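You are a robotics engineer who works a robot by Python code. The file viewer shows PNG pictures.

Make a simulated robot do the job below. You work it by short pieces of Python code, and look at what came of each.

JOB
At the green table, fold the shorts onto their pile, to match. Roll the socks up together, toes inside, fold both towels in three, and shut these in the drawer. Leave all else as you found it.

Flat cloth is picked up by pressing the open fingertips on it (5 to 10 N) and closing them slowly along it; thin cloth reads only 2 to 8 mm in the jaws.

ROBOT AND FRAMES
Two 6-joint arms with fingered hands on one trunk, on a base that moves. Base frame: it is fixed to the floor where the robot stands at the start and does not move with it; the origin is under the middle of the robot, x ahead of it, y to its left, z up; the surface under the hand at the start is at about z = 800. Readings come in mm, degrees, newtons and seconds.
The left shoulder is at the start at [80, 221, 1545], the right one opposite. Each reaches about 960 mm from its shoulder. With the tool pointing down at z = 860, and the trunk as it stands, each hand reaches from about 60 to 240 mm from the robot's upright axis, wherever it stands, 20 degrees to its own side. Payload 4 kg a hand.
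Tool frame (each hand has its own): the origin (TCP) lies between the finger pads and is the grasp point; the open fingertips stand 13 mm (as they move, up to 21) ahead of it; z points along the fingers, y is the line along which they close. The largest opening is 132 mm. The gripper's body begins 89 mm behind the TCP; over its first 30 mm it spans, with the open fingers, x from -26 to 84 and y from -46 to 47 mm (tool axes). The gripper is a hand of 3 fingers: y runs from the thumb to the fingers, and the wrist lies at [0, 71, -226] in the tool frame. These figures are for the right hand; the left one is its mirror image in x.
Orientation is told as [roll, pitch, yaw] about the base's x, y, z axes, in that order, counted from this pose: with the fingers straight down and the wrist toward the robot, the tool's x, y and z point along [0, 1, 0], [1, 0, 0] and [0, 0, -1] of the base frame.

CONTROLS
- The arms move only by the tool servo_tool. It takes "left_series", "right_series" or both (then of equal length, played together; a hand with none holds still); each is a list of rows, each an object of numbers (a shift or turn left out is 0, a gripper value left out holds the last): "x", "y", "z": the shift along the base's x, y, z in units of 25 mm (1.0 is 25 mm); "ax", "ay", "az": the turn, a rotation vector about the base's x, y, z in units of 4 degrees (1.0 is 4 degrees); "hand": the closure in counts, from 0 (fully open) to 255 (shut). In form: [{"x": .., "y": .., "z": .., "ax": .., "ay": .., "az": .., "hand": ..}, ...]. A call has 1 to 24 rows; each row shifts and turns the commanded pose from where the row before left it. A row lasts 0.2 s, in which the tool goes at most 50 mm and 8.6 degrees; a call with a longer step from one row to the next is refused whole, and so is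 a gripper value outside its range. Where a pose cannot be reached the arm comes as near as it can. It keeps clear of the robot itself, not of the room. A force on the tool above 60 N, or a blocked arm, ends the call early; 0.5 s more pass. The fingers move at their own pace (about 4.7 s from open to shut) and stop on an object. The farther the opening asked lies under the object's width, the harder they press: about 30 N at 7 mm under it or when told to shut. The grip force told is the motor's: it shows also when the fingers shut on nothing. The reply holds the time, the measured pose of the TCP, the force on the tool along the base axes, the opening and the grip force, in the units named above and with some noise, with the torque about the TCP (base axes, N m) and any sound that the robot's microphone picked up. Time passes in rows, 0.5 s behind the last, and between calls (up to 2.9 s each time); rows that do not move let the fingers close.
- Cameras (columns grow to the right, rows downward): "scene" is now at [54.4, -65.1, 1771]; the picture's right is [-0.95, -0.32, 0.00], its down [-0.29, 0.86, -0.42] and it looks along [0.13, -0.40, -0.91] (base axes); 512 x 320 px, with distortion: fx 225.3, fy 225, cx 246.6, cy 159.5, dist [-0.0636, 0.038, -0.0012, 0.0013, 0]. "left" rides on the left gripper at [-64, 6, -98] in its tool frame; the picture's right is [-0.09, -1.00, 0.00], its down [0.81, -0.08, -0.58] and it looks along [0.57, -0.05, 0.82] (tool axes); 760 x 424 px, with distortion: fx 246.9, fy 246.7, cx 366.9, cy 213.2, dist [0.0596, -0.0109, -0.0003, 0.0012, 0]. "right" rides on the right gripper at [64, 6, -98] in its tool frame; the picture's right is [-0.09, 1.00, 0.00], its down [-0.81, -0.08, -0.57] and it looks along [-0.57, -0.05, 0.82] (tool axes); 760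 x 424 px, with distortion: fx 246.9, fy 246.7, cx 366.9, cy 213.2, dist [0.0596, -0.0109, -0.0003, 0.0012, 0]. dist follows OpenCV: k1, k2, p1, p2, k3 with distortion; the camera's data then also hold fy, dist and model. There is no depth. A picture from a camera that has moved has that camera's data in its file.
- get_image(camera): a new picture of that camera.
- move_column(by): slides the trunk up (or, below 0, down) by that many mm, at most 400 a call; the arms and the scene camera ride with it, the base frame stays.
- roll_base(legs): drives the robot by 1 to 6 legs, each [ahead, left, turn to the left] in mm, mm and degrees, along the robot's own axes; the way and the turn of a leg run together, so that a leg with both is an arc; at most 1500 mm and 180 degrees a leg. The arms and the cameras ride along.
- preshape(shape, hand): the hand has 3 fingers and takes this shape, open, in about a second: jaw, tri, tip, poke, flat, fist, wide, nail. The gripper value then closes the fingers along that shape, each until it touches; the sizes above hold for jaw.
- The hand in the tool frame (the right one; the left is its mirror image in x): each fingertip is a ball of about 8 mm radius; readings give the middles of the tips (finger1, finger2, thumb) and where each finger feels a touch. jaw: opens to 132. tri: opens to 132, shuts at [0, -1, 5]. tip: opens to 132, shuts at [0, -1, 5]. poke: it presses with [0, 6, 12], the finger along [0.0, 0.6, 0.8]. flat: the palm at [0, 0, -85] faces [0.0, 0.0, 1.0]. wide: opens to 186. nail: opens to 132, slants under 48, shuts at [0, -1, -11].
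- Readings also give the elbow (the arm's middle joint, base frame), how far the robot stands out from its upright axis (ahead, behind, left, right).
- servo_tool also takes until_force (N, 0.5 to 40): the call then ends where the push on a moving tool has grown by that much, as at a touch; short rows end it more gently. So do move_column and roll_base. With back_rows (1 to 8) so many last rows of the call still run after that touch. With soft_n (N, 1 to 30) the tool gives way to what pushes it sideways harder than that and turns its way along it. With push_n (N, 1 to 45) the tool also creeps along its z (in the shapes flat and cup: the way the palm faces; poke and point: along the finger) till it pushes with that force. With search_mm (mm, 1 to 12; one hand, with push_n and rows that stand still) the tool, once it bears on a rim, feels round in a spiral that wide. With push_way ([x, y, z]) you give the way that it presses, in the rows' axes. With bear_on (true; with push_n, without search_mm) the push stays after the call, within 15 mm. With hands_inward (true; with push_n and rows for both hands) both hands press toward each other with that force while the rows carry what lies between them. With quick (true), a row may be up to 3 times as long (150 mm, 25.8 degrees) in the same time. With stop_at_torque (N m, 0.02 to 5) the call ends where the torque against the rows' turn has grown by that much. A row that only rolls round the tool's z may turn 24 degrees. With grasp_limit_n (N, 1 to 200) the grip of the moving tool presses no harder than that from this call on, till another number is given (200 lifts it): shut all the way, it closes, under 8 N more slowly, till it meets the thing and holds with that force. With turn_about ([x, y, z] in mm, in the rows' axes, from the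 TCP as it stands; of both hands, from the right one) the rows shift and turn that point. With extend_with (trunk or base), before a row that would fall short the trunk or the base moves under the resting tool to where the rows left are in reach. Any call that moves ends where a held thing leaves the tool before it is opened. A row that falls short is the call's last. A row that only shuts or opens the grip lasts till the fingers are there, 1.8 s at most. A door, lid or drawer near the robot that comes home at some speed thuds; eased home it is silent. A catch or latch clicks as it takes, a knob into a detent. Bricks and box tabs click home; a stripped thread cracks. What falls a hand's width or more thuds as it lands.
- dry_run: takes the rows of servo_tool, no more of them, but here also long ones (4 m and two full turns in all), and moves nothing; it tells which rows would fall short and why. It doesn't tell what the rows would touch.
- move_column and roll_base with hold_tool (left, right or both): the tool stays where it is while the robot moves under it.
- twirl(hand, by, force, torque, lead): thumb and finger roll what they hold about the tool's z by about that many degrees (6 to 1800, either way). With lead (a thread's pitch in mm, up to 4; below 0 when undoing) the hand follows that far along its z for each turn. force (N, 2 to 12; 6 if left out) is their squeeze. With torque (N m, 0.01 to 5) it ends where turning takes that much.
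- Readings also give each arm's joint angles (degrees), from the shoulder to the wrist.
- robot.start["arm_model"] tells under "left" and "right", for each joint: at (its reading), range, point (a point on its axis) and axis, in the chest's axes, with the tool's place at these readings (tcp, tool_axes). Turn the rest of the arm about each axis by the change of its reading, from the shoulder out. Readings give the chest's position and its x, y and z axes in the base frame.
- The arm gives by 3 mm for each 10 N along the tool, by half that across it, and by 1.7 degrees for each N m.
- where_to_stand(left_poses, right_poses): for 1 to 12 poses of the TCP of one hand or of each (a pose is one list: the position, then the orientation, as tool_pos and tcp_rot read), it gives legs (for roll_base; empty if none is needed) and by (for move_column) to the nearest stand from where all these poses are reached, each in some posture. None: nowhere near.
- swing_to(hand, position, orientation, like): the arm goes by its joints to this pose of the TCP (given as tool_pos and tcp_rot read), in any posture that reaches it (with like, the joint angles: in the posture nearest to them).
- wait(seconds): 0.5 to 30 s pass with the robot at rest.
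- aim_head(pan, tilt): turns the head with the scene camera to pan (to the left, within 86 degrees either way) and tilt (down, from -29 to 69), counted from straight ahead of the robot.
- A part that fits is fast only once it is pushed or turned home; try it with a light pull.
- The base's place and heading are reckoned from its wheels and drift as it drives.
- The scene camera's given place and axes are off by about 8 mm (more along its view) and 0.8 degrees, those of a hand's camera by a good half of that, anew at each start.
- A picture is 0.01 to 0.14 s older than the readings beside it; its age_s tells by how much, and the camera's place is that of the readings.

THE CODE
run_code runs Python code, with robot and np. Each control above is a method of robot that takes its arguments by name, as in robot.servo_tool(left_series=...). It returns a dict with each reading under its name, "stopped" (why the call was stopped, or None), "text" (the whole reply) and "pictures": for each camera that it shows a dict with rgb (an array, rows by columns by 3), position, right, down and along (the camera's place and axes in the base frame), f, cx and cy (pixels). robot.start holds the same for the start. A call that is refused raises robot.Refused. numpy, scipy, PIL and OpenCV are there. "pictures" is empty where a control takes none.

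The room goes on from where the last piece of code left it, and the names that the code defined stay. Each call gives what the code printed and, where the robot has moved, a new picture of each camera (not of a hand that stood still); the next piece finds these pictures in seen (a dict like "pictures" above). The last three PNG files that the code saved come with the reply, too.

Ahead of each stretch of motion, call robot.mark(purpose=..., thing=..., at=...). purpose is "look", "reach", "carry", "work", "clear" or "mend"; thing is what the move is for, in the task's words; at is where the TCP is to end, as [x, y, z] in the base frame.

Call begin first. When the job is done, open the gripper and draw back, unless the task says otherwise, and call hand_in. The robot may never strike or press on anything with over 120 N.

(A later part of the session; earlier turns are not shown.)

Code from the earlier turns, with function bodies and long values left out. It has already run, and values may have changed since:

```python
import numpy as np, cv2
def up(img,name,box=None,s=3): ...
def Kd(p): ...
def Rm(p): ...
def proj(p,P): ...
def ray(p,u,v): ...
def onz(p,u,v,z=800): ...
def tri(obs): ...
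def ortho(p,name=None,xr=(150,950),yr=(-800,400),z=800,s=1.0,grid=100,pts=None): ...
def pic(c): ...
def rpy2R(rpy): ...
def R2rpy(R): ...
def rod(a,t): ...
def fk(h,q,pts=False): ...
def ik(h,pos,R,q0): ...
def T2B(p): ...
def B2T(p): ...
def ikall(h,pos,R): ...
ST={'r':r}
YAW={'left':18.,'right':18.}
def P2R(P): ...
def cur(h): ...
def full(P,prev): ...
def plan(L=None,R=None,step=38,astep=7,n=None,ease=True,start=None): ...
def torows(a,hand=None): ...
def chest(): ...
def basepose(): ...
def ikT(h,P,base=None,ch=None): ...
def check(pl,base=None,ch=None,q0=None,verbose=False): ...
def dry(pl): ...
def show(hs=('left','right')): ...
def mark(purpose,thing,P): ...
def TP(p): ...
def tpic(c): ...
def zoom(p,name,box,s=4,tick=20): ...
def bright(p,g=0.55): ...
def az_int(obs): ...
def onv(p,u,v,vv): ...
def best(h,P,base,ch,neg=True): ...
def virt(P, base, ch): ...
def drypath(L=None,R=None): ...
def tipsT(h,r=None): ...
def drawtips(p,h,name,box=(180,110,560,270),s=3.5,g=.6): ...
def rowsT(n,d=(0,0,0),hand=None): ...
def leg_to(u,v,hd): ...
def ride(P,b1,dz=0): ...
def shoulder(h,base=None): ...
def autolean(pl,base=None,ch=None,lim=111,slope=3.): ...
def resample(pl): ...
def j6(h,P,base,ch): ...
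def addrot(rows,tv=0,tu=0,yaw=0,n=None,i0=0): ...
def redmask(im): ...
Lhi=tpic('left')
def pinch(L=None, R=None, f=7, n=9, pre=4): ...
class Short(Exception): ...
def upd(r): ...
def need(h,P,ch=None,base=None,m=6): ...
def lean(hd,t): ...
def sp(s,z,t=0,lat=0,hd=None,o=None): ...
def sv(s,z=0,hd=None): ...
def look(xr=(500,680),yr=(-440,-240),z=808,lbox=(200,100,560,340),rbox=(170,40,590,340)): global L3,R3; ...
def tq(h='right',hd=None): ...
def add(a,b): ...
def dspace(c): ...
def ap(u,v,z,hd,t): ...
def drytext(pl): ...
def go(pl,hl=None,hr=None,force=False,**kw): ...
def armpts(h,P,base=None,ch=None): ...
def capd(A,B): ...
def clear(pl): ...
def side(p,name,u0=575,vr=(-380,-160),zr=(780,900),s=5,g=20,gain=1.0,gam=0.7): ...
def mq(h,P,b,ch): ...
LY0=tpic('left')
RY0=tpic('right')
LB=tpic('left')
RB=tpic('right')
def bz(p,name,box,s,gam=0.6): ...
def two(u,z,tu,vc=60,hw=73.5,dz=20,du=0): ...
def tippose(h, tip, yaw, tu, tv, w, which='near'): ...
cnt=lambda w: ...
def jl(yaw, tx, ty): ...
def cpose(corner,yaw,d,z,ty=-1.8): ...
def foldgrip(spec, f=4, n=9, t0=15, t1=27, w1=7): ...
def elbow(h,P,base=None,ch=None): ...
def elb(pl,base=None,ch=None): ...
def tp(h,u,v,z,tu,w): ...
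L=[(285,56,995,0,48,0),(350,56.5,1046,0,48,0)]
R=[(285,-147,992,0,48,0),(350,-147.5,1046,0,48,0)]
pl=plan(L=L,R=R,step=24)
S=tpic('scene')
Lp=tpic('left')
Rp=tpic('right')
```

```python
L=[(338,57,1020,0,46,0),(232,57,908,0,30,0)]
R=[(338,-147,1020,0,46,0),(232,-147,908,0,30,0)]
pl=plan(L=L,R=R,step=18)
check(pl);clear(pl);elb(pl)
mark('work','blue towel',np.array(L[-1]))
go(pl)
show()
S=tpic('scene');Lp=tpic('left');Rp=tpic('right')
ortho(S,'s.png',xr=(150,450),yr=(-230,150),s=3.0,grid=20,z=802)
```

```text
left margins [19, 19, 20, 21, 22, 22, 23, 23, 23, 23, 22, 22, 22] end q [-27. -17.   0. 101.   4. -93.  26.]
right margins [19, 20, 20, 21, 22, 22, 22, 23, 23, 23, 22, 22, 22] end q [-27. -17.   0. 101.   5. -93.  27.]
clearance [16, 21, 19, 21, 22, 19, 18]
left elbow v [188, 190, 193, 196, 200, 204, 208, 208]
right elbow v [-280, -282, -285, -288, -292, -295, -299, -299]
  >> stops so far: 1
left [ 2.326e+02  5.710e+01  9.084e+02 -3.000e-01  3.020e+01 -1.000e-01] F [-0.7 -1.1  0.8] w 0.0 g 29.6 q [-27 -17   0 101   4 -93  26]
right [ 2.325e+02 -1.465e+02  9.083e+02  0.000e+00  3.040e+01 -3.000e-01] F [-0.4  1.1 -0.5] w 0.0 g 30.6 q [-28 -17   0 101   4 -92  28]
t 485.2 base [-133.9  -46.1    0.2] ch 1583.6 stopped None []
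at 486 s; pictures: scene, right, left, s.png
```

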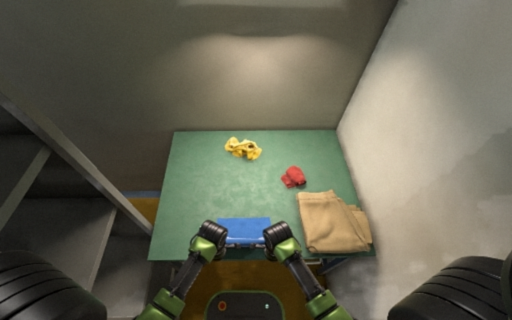

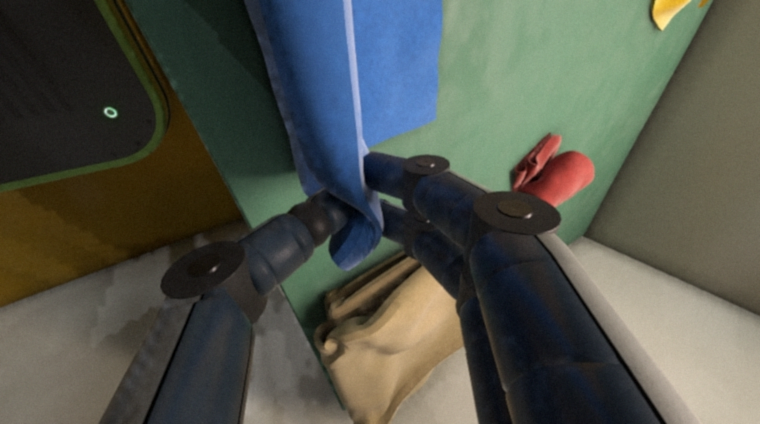

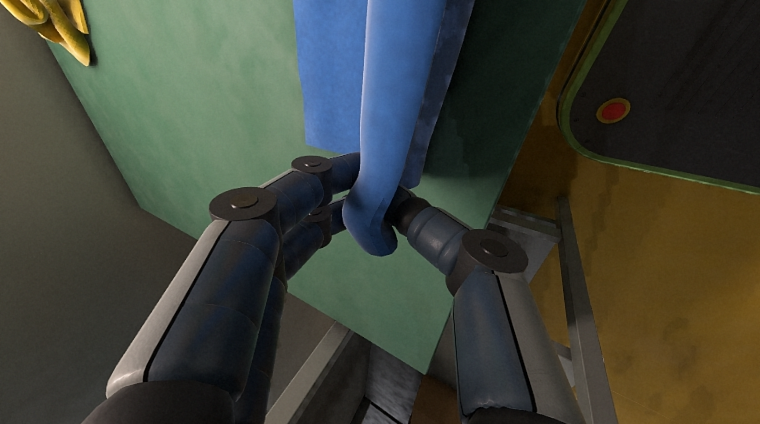

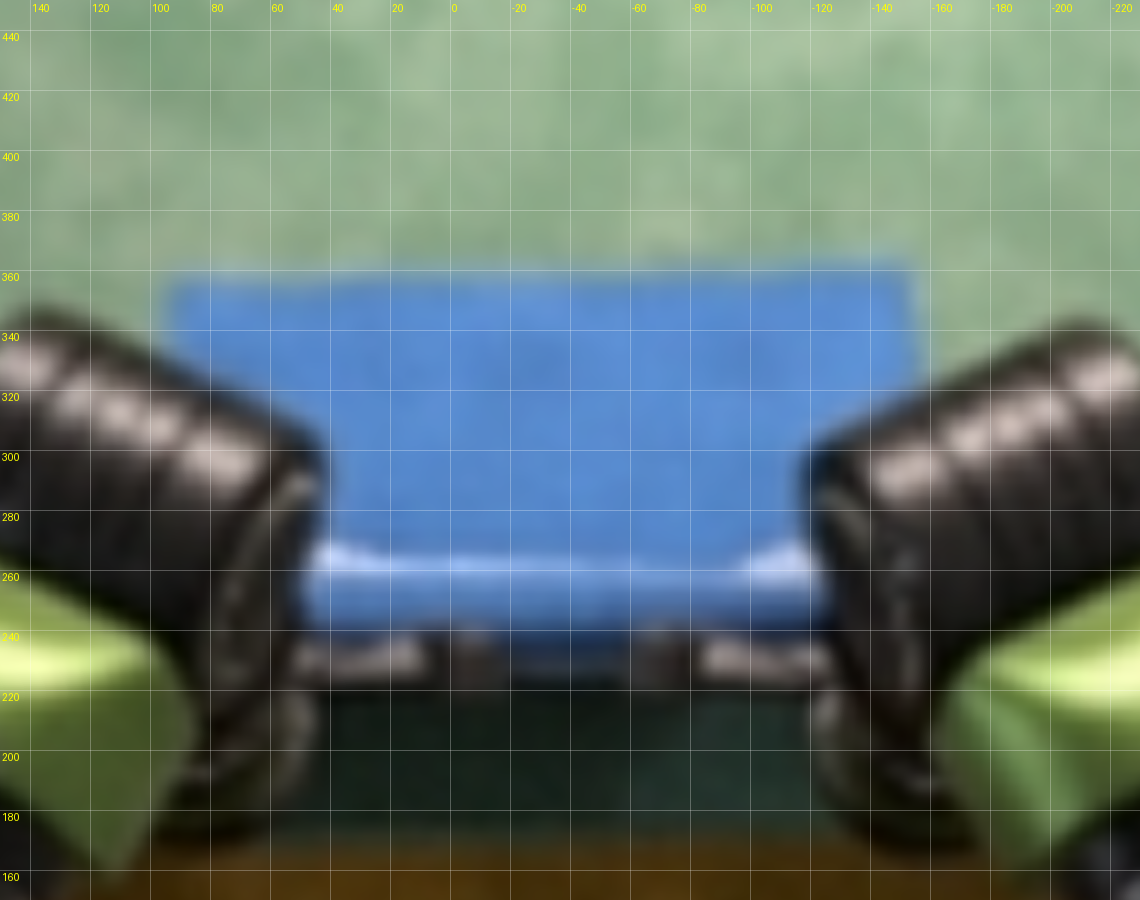

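```python
print('L far',onz(Lp,306,147,802).round(),onz(Lp,294,0,802).round(),'L side',onz(Lp,358,153,802).round(),' R far',onz(Rp,436,119,802).round(),onz(Rp,441,0,802).round(),onz(Rp,367,146,802).round())
for z in (805,815,825,835): print(z,onz(Lp,419,185,z).round(),onz(Lp,476,0,z).round(),onz(Rp,295,165,z).round(),onz(Rp,244,0,z).round())
bz(Lp,'l.png',(280,0,520,270),4,0.6);bz(Rp,'r.png',(220,0,460,280),4,0.6)
```

```text
L far [365.  94. 802.] [368. -22. 802.] L side [301.  82. 802.]  R far [ 374. -155.  802.] [369. -67. 802.] [ 292. -161.  802.]
805 [236.  93. 805.] [230. -26. 805.] [ 225. -158.  805.] [223. -62. 805.]
815 [233.  87. 815.] [228. -25. 815.] [ 223. -154.  815.] [221. -63. 815.]
825 [231.  82. 825.] [225. -24. 825.] [ 221. -150.  825.] [220. -64. 825.]
835 [228.  77. 835.] [223. -23. 835.] [ 219. -146.  835.] [218. -65. 835.]
at 486 s; pictures: l.png, r.png
```

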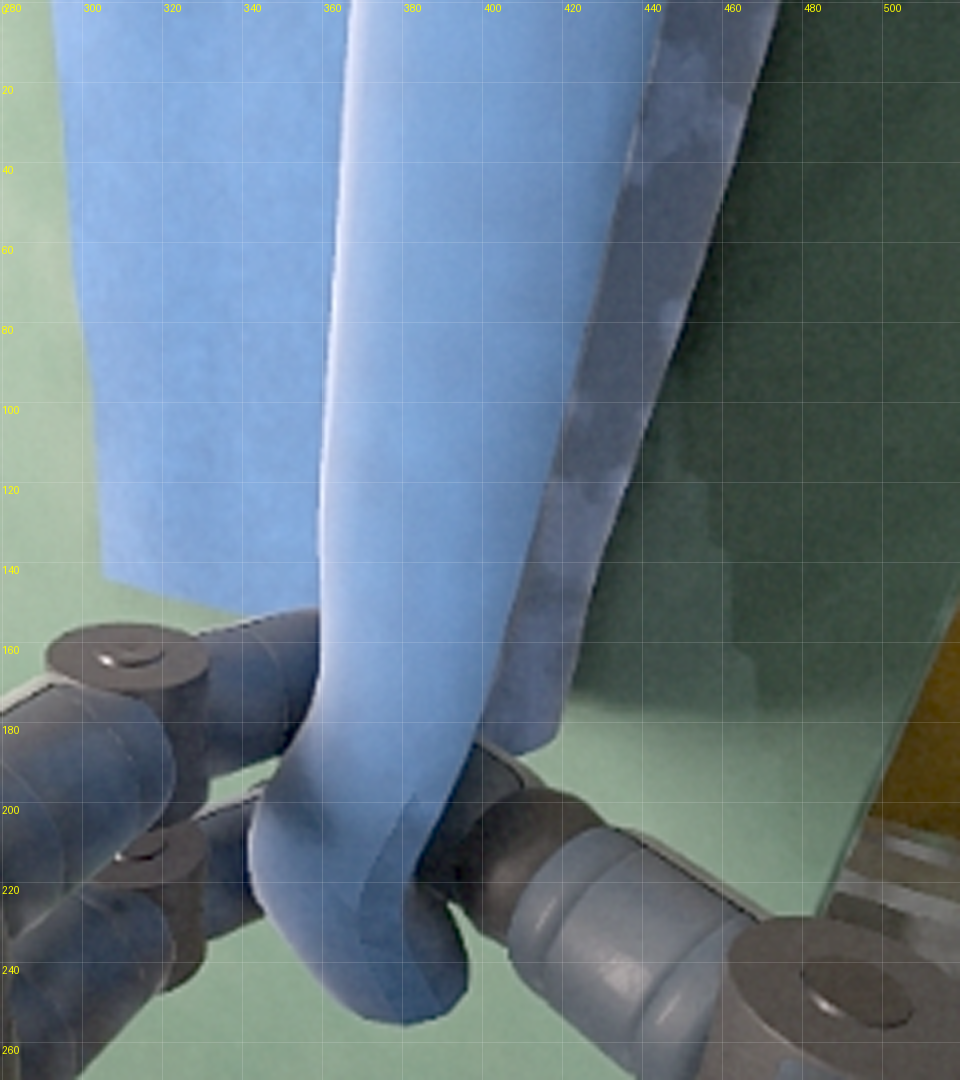

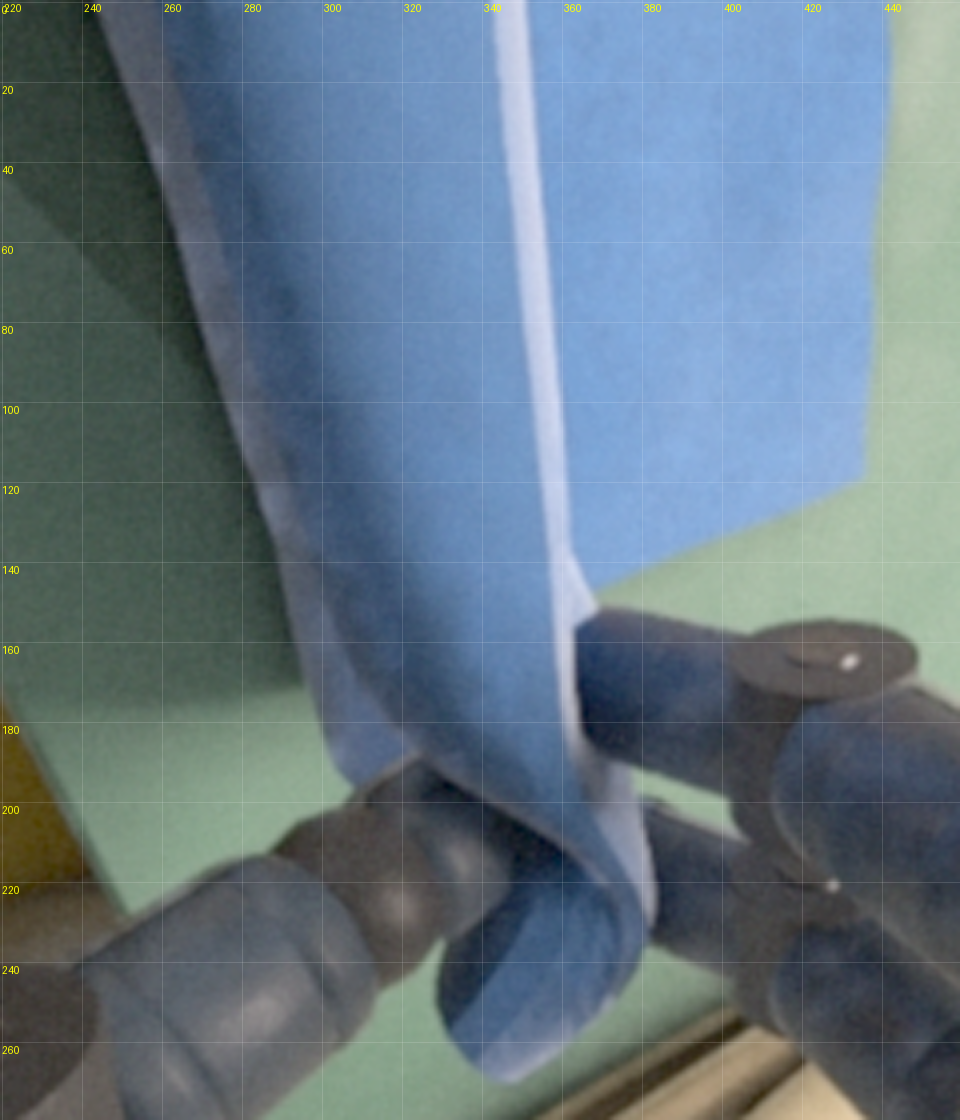

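```python
L=[(275,61,897,0,21,0),(313,65,864,0,10,0),(336,67,826,0,3,0)]
R=[(277,-143,897,0,21,0),(317,-139,864,0,10,0),(342,-137,826,0,3,0)]
pl=plan(L=L,R=R,step=16,astep=4)
check(pl);clear(pl)
mark('work','blue towel',np.array(L[-1]))
go(pl)
show()
S=tpic('scene');Lp=tpic('left');Rp=tpic('right')
ortho(S,'s.png',xr=(150,450),yr=(-230,150),s=3.0,grid=20,z=806)
```

```text
left margins [22, 20, 17, 15, 12, 10, 9, 9, 10, 12, 15, 17] end q [-14.  23.   0.  38.   8. -97.  12.]
right margins [22, 20, 18, 15, 12, 11, 10, 10, 11, 14, 17, 20] end q [-16.  26.   0.  32.   9. -95.  14.]
clearance [20, 24, 14, 17, 21, 19]
  >> stops so far: 1
left [ 3.358e+02  6.680e+01  8.265e+02  2.000e-01  3.100e+00 -3.000e-01] F [-0.3 -2.9  2.7] w 0.0 g 29.6 q [-13  22   0  40   8 -98  12]
right [ 3.424e+02 -1.366e+02  8.281e+02 -1.000e-01  2.800e+00  2.000e-01] F [-0.4  2.3  6.2] w 0.0 g 29.7 q [-16  25   0  35  10 -96  14]
t 488.4 base [-133.9  -46.1    0.2] ch 1583.8 stopped None []
at 488 s; pictures: scene, right, left, s.png
```

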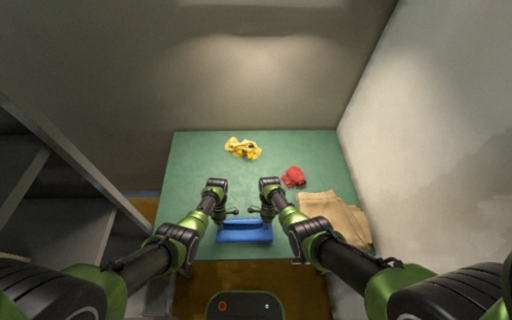

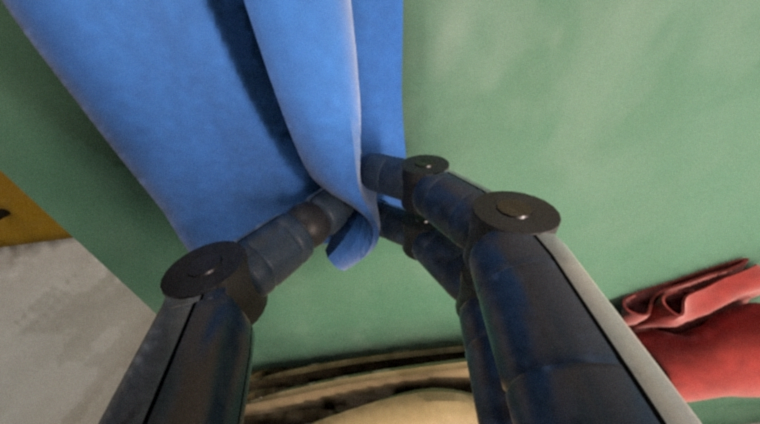

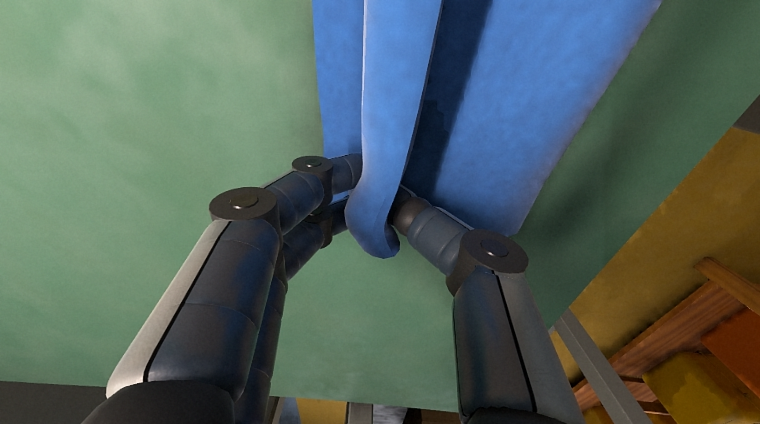

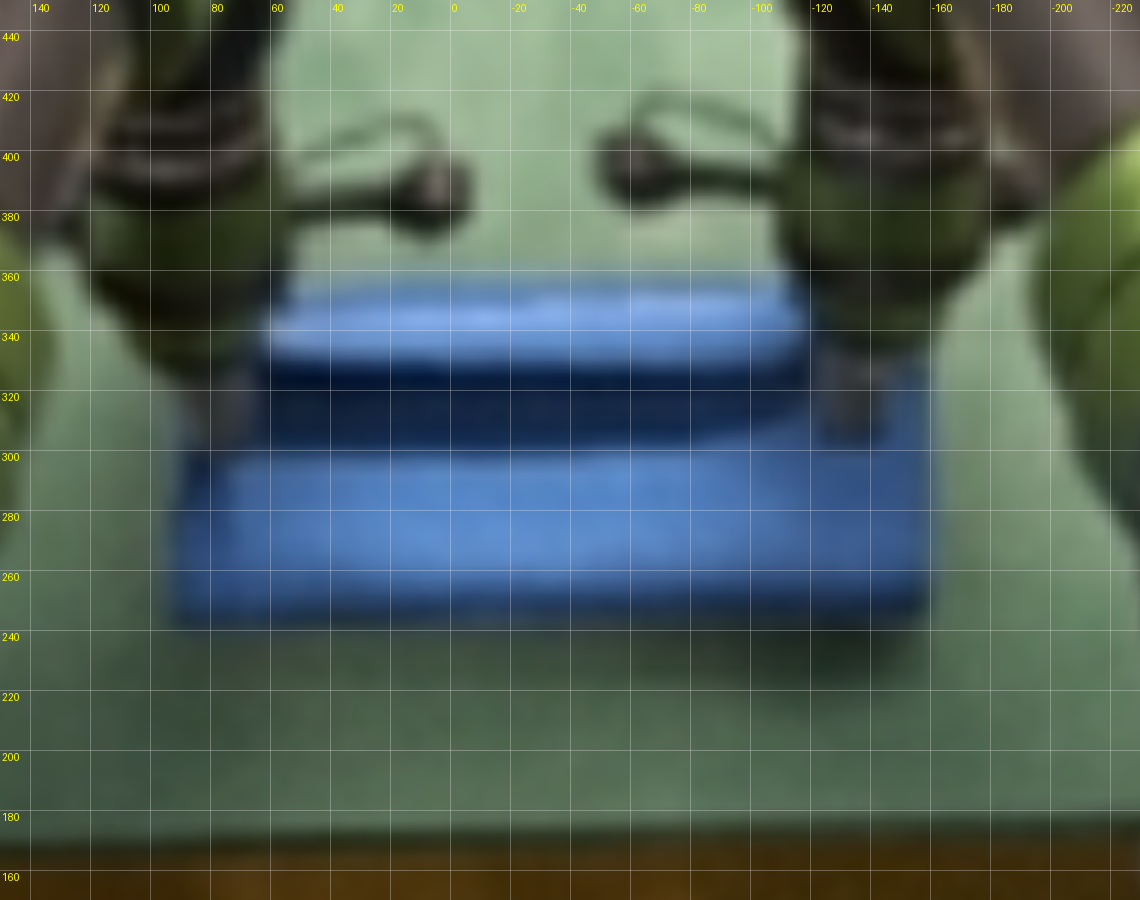

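```python
print(tipsT('left').round(),tipsT('right').round())
L=[tp('left',331,67,826,8,36),tp('left',352,67,829,12,44),tp('left',378,67,832,16,44)]
R=[tp('right',337,-137,828,8,36),tp('right',358,-137,830,12,44),tp('right',384,-137,832,16,44)]
p1=plan(L=L[:1],R=R[:1],n=7,ease=False)
p2=plan(L=L[1:],R=R[1:],n=6,ease=False,start={'left':L[0],'right':R[0]})
pl={h:np.r_[p1[h],p2[h][1:]] for h in p1}
check(pl);clear(pl)
hs=list(np.round(np.linspace(255,cnt(36),8)[1:]))+[cnt(40)]+[cnt(44)]*5
mark('work','blue towel',L[-1])
go(pl,hl=hs,hr=hs)
show()
S=tpic('scene');Lp=tpic('left');Rp=tpic('right')
ortho(S,'s.png',xr=(150,450),yr=(-230,150),s=3.0,grid=20,z=806)
```

```text
[[343.  54. 821.]
 [341.  79. 822.]
 [325.  66. 822.]] [[ 349. -125.  823.]
 [ 348. -149.  824.]
 [ 333. -137.  823.]]
left margins [17, 17, 17, 17, 18, 18, 18, 18, 19, 20, 21, 22, 24, 25] end q [-13.  23.   0.  43.   5. -90.  12.]
right margins [19, 19, 19, 19, 19, 19, 20, 20, 21, 22, 23, 24, 25, 27] end q [-15.  26.   0.  39.   6. -88.  14.]
clearance [19, 15, 17, 16, 14, 20, 24]
  >> stops so far: 1
left [ 4.057e+02  6.740e+01  8.442e+02 -1.000e-01  1.570e+01  2.000e-01] F [-0.3  0.3  0.5] w 44.2 g 0.0 q [-13  22   0  45   5 -91  12]
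right [ 4.113e+02 -1.376e+02  8.422e+02 -1.000e-01  1.590e+01 -1.000e-01] F [-0.6 -0.4 -0.2] w 44.8 g 0.1 q [-16  25   0  40   6 -88  14]
t 492.3 base [-133.9  -46.1    0.2] ch 1583.6 stopped None []
at 492 s; pictures: scene, right, left, s.png
```

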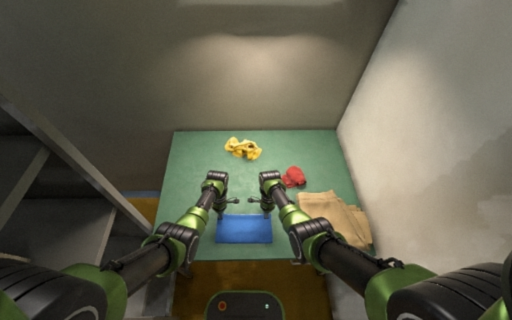

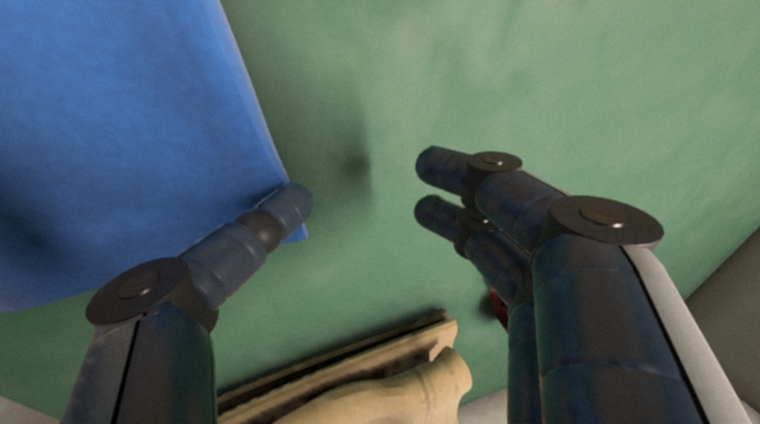

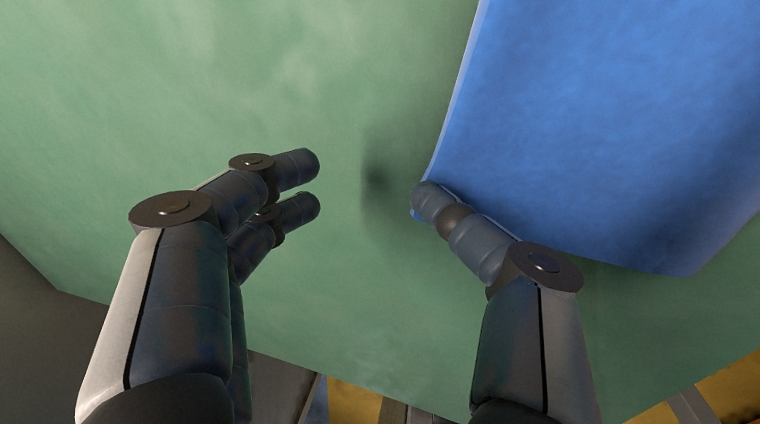

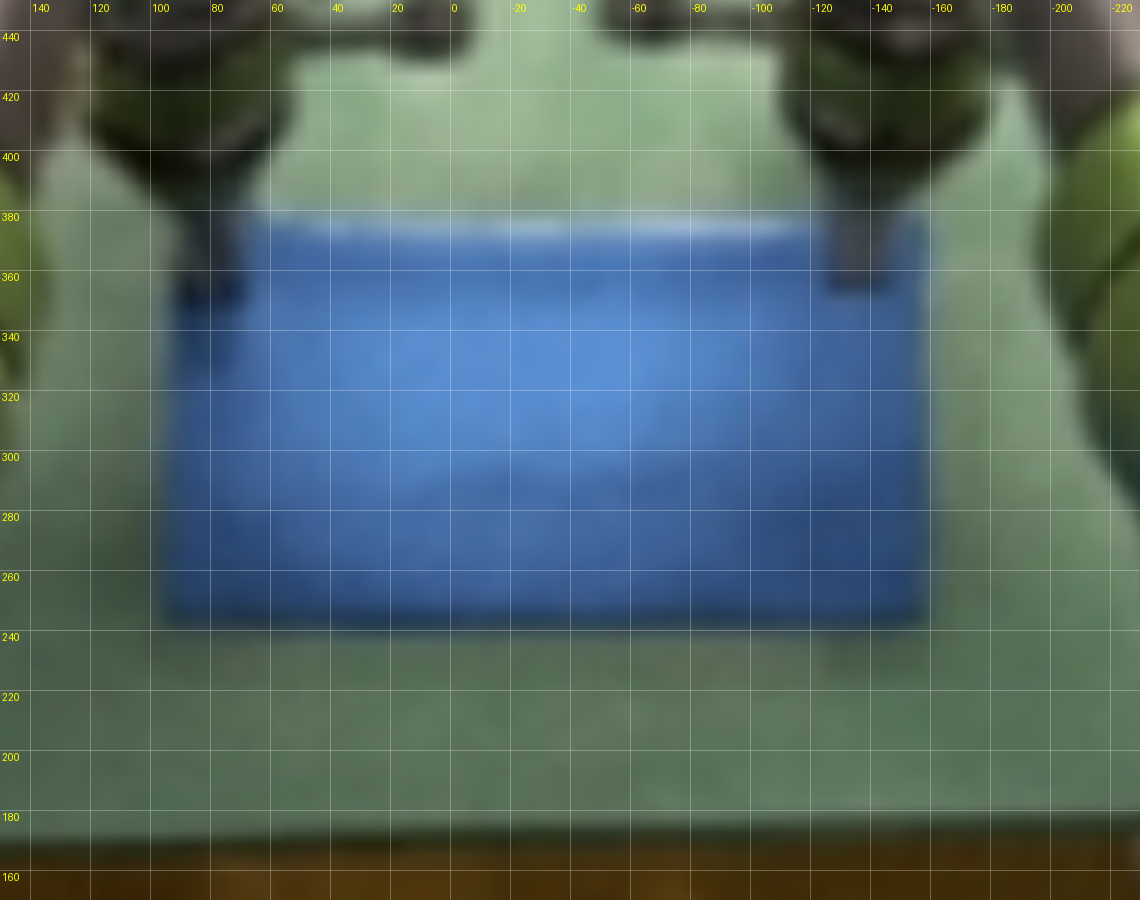

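```python
ortho(Lp,'l.png',xr=(200,440),yr=(-60,140),z=812,s=3,grid=20)
ortho(Rp,'r.png',xr=(200,440),yr=(-220,-20),z=812,s=3,grid=20)
for f in (0,.25,.5,.75,1):
    P=(315-36*f,-32-176*f,822,-90+90*f,0,0)
    print(np.round(P),mq('right',P,None,None),best('right',P,None,None)[1],mq('right',P,(-134,-46,0),1540))
```

```text
[315 -32 822 -90   0   0]  53/ 56 [-24  10   0  56  45 -57  91]  51/ 68
[306. -76. 822. -68.   0.   0.]  40/ 55 [-18  11   0  55  42 -74  71]  33/ 68
[ 297. -120.  822.  -45.    0.    0.]  25/ 53 [-13  12   0  53  33 -89  51]  18/ 66
[ 288. -164.  822.  -22.    0.    0.]  15/ 53 [ -10   12    0   53   21 -100   30]   6/ 66
[ 279 -208  822    0    0    0]   9/ 55 [  -8   11    0   55    5 -105    8]   0/ 67
at 492 s; pictures: l.png, r.png
```

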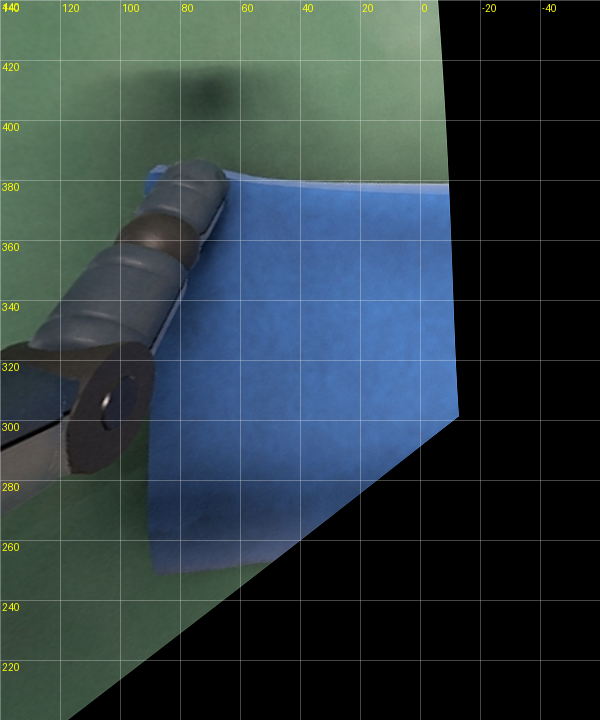

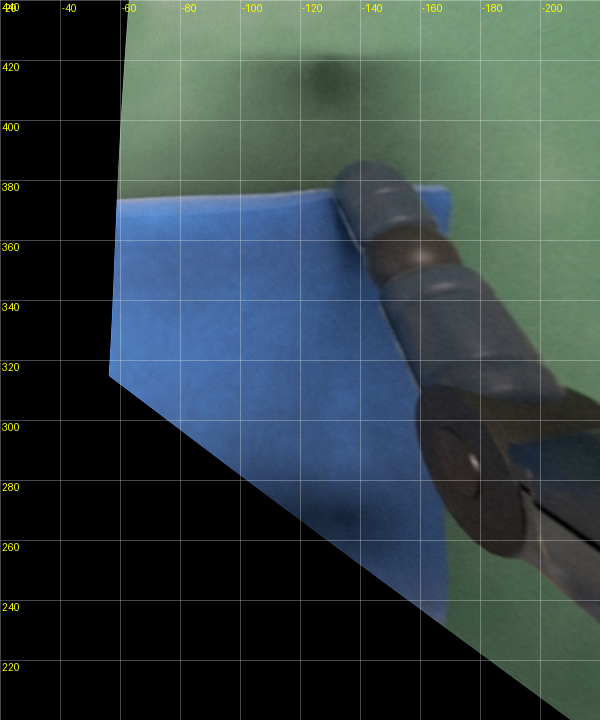

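```python
cL,cR=cur('left'),cur('right')
L=[(410,90,885,8,20,0),(400,135,950,30,22,0),(390,150,985,50,22,0),(390,150,990,55,22,0)]
R=[(400,-125,872,-15,14,0),(345,-70,875,-60,5,0),(315,-40,852,-88,0,0.5),(313,-38,834,-90,0,0.5)]
pl=plan(L=L,R=R,step=30,astep=7)
check(pl);clear(pl);elb(pl)
n=len(pl['left'])-1
hr=list(np.round(np.minimum(np.linspace(0,1.15,n+1)[1:],1)*(cnt(116)-cnt(44))+cnt(44)));print(n,hr)
mark('reach','blue towel',np.array(R[-1]))
go(pl,hr=hr)
show();F0=B2T(ST['r']['right_ft_force']);T0=B2T(ST['r']['right_ft_torque']);print(F0,T0)
upd(robot.servo_tool(right_series=rowsT(5),push_n=5))
show(['right']);print(B2T(ST['r']['right_ft_torque'])-T0,tipsT('right').round(1))
```

```text
left margins [24, 22, 20, 18, 16, 15, 14, 13, 12, 11, 10, 10, 10, 11, 12, 13] end q [   5.    2.    0.   95.   32. -102.   49.]
right margins [27, 24, 21, 20, 21, 22, 23, 25, 27, 30, 34, 38, 43, 49, 53, 55] end q [-23.   8.   0.  61.  44. -59.  93.]
clearance [26, 30, 42, 59, 64, 91, 99, 105]
left elbow v [134, 147, 158, 166, 170, 175, 177, 179, 179]
right elbow v [-216, -222, -225, -227, -229, -232, -234, -233, -231]
15 [np.float64(159.0), np.float64(149.0), np.float64(138.0), np.float64(127.0), np.float64(117.0), np.float64(106.0), np.float64(95.0), np.float64(85.0), np.float64(74.0), np.float64(63.0), np.float64(53.0), np.float64(42.0), np.float64(31.0), np.float64(31.0), np.float64(31.0)]
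  >> stops so far: 1
left [3.895e+02 1.498e+02 9.902e+02 5.480e+01 2.200e+01 1.000e-01] F [-0.4  0.2  0.4] w 44.2 g 0.0 q [   5    2    0   95   32 -102   49]
right [ 3.118e+02 -3.820e+01  8.348e+02 -9.000e+01 -1.000e-01  4.000e-01] F [-0.1  0.3  0. ] w 117.4 g 0.1 q [-23   8   0  61  44 -59  94]
t 495.8 base [-133.9  -46.1    0.2] ch 1583.6 stopped None []
[-0.09220699  0.28547832  0.        ] [-0.07920112 -0.01507259  0.        ]
  >> left_mean force: [-0.23, 0.55, 0.34]
  >> right_mean force: [-0.1, 0.28, 0.36]
  >> stops so far: 1
right [ 3.124e+02 -3.820e+01  8.263e+02 -9.000e+01 -0.000e+00  4.000e-01] F [-0.1  0.6  1.1] w 117.4 g 0.2 q [-23   9   0  58  45 -58  92]
t 497.3 base [-133.9  -46.1    0.2] ch 1583.6 stopped None []
[-0.03499021 -0.02181021  0.02      ] [[ 323.8 -103.8  820. ]
 [ 300.1 -105.2  819.6]
 [ 312.9   28.6  822.4]]
at 497 s; pictures: scene, right, left
```

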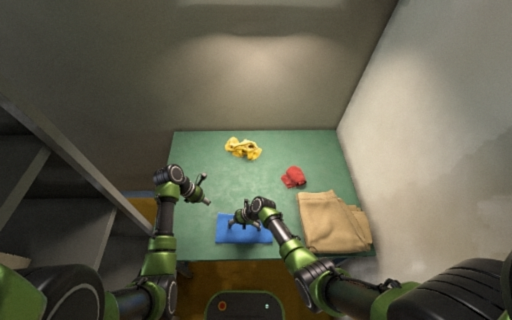

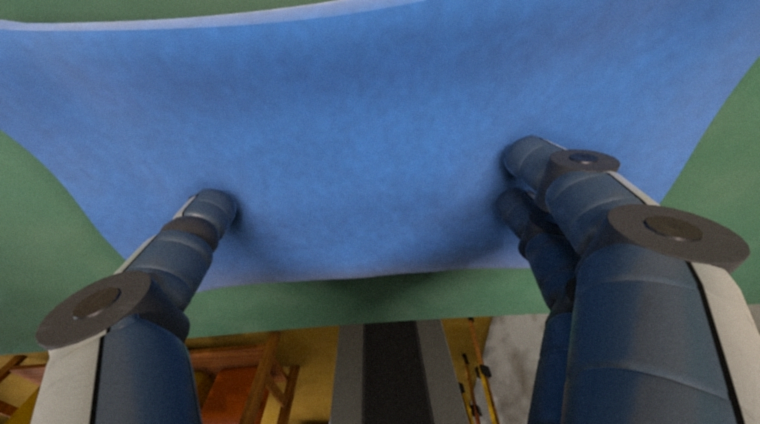

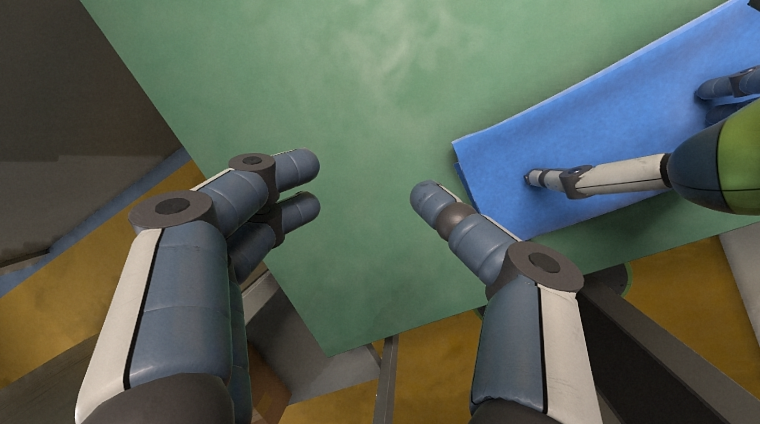

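```python
mark('work','blue towel',np.array([279,-208,822]))
upd(robot.servo_tool(right_series=addrot(rowsT(5),tv=-1.1,n=2),push_n=5))
show(['right']);print(B2T(ST['r']['right_ft_torque'])-T0,tipsT('right').round(1))
```

```text
>> left_mean force: [-0.13, 0.51, 0.34]
  >> right_mean force: [0.15, 0.23, 2.29]
  >> stops so far: 1
right [ 3.123e+02 -3.800e+01  8.235e+02 -9.000e+01  0.000e+00 -7.000e-01] F [-0.1  0.9  3.5] w 115.8 g 0.0 q [-24   9   0  58  44 -57  93]
t 498.6 base [-133.9  -46.1    0.2] ch 1583.7 stopped None []
[ 0.01229426 -0.03806378  0.04      ] [[ 324.7 -105.1  818.9]
 [ 300.4 -103.8  818.9]
 [ 312.8   28.8  818.3]]
at 499 s; pictures: scene
```

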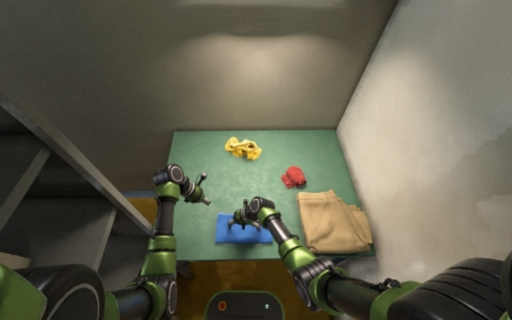

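```python
rows=addrot(rowsT(8,(-10,-80,0)),yaw=45)
print(robot.dry_run(right_series=rows)['text'])
upd(robot.servo_tool(right_series=rows,push_n=4));YAW['right']=-45
show(['right']);print(tipsT('right').round(1))
S=tpic('scene');ortho(S,'s.png',xr=(120,520),yr=(-330,150),s=2.0,grid=50,z=808)
```

```text
every row is in reach
right fingertips at the last pose, as now bent (base frame): [[292.0, -259.0, 818.0], [271.0, -270.0, 818.0], [221.0, -146.0, 818.0]]
  >> stops so far: 1
right [ 3.020e+02 -1.177e+02  8.232e+02 -4.510e+01  5.000e-01 -5.000e-01] F [-0.5  2.2  4. ] w 116.5 g 0.0 q [-14  12   0  53  33 -89  52]
t 501.0 base [-133.9  -46.1    0.2] ch 1583.6 stopped None []
[[ 357.3 -156.2  817.9]
 [ 340.  -172.7  818.6]
 [ 255.2  -70.1  818. ]]
at 501 s; pictures: scene, right, s.png
```

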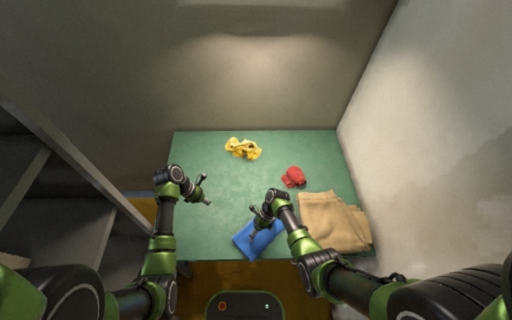

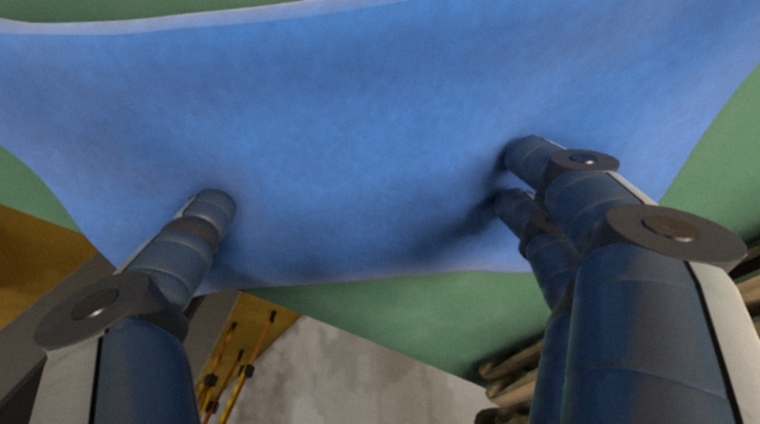

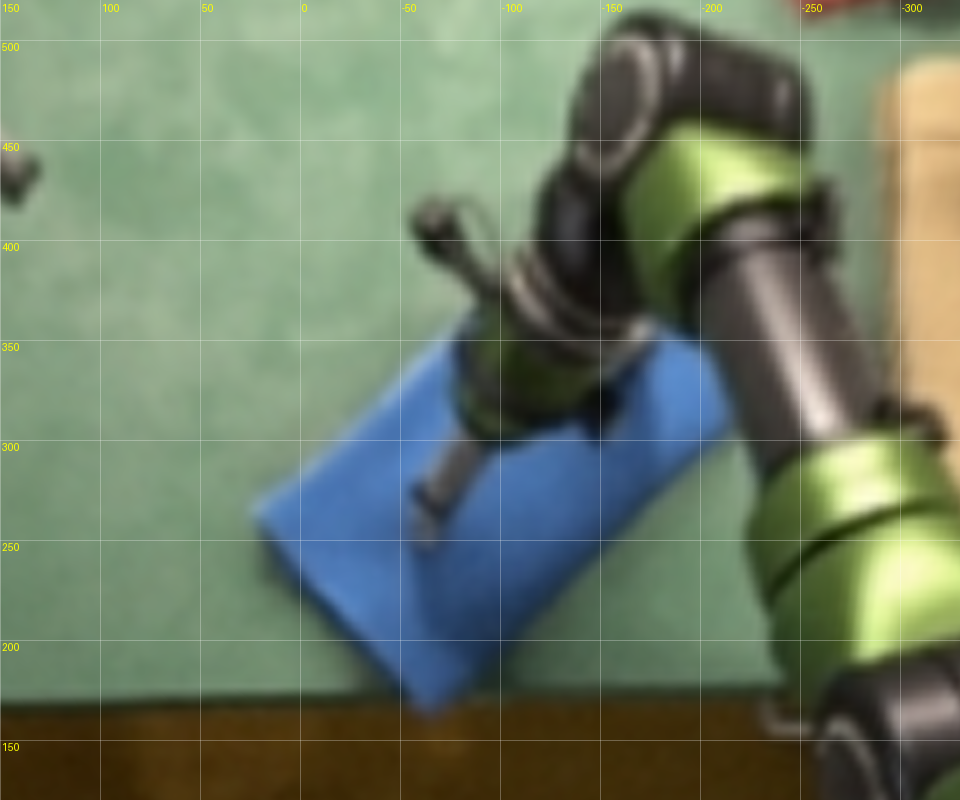

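```python
rows=addrot(rowsT(9,(-25,-97,0)),yaw=45)
print(robot.dry_run(right_series=rows)['text'])
upd(robot.servo_tool(right_series=rows,push_n=4));YAW['right']=0
show(['right']);print(tipsT('right').round(1))
S=tpic('scene');ortho(S,'s.png',xr=(120,520),yr=(-380,100),s=2.0,grid=50,z=808)
for nm in ['LB','RB','LY0','RY0','Lhi']:
    p=globals()[nm];print(nm,np.round(p['position']))
ortho(LB,'l.png',xr=(660,920),yr=(-180,120),z=815,s=3.5,grid=20)
ortho(RB,'r.png',xr=(660,920),yr=(-180,120),z=815,s=3.5,grid=20)
```

```text
every row is in reach
right fingertips at the last pose, as now bent (base frame): [[264.0, -299.0, 816.0], [256.0, -322.0, 817.0], [134.0, -269.0, 817.0]]
  >> stops so far: 1
right [ 2.770e+02 -2.144e+02  8.228e+02 -3.000e-01  8.000e-01 -0.000e+00] F [0.1 1.7 4.9] w 115.8 g 0.1 q [  -7   10    0   57    5 -106    8]
t 503.5 base [-133.9  -46.1    0.2] ch 1583.6 stopped None []
[[ 342.7 -203.2  818.8]
 [ 342.8 -226.7  818.3]
 [ 210.3 -213.6  817.5]]
LB [ 742.  251. 1117.]
RB [ 750.   15. 1115.]
LY0 [ 754. -192. 1116.]
RY0 [ 699. -422. 1115.]
Lhi [ 622. -205. 1161.]
at 504 s; pictures: scene, right, s.png, l.png, r.png
```

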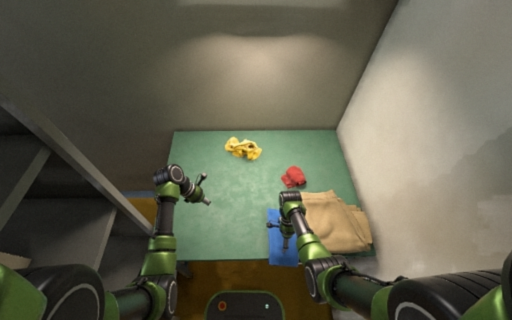

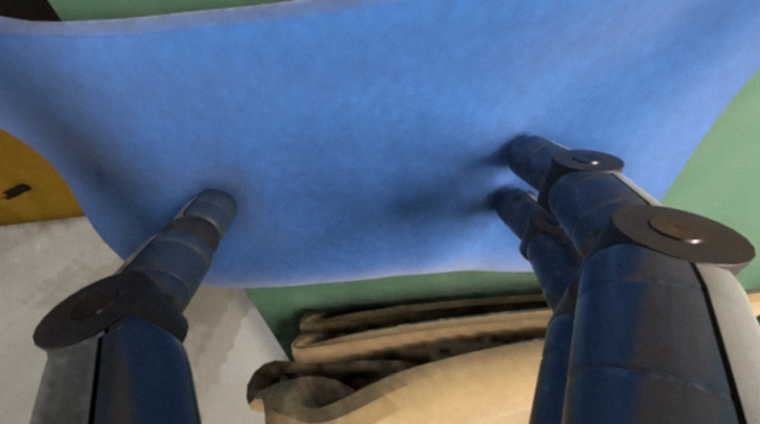

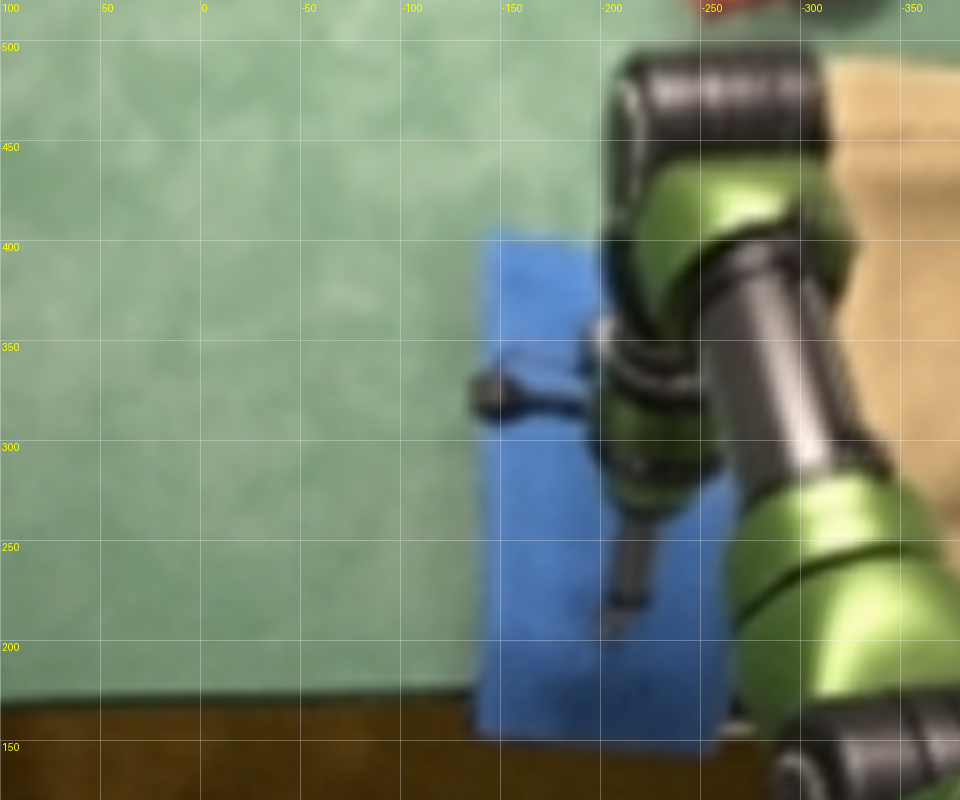

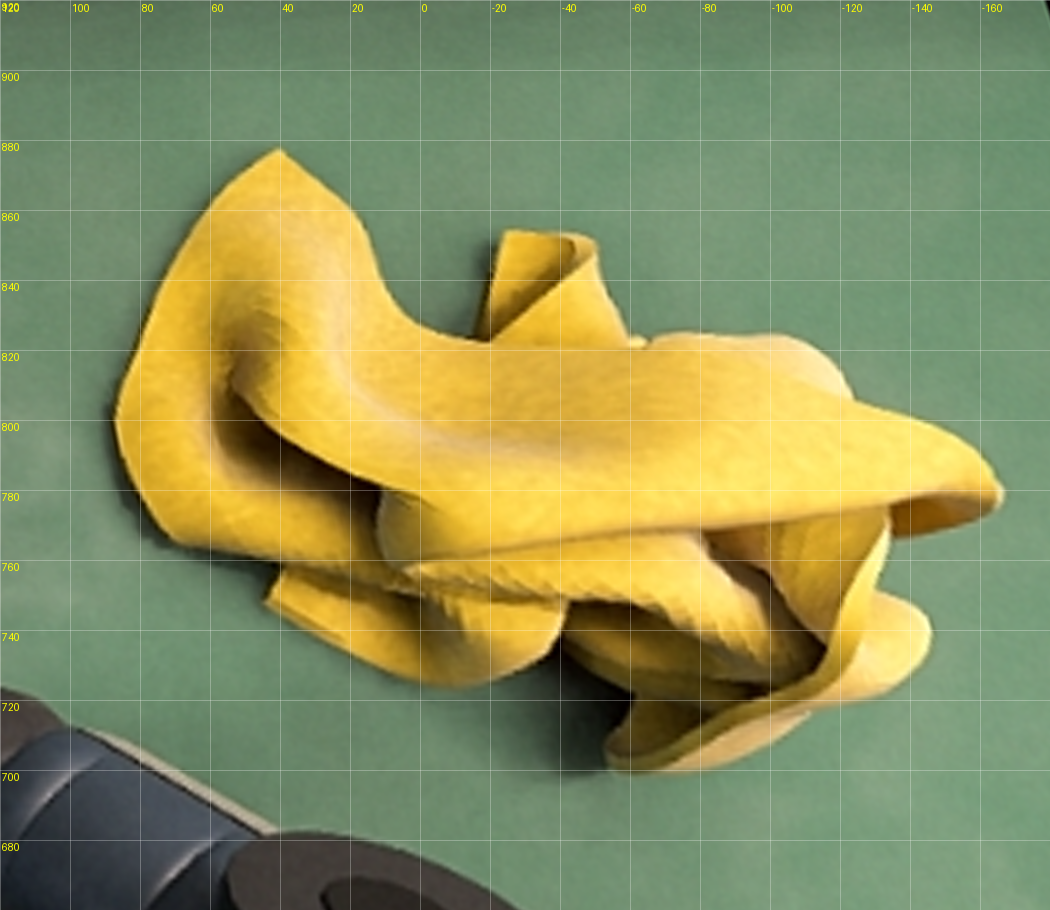

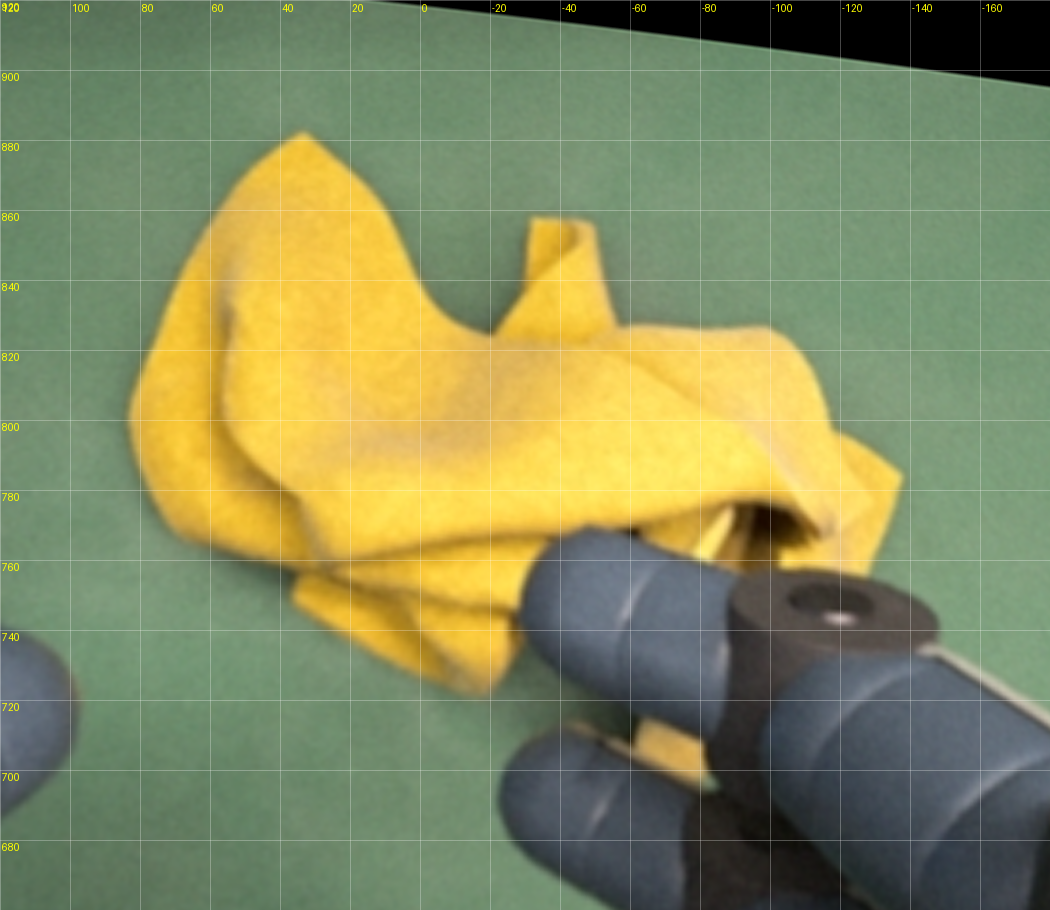

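```python
def crop(p,name,c=(790,-25,820),rad=150,s=None,gam=1.0):
    pts=np.array([[c[0]+a,c[1]+b,c[2]+d] for a in (-rad*.7,rad*.7) for b in (-rad*.85,rad*.85) for d in (-20,50)])
    uv=proj(p,pts);H,W=p['rgb'].shape[:2]
    box=(int(max(0,uv[:,0].min())),int(max(0,uv[:,1].min())),int(min(W,uv[:,0].max())),int(min(H,uv[:,1].max())))
    s=s or max(2,int(1200/(box[2]-box[0])));bz(p,name,box,s,gam);return box
print(crop(LY0,'a.png'),crop(Lhi,'b.png'),crop(RY0,'c.png'))
```

```text
(0, 23, 336, 301) (419, 3, 733, 238) (0, 0, 193, 336)
at 504 s; pictures: a.png, b.png
```

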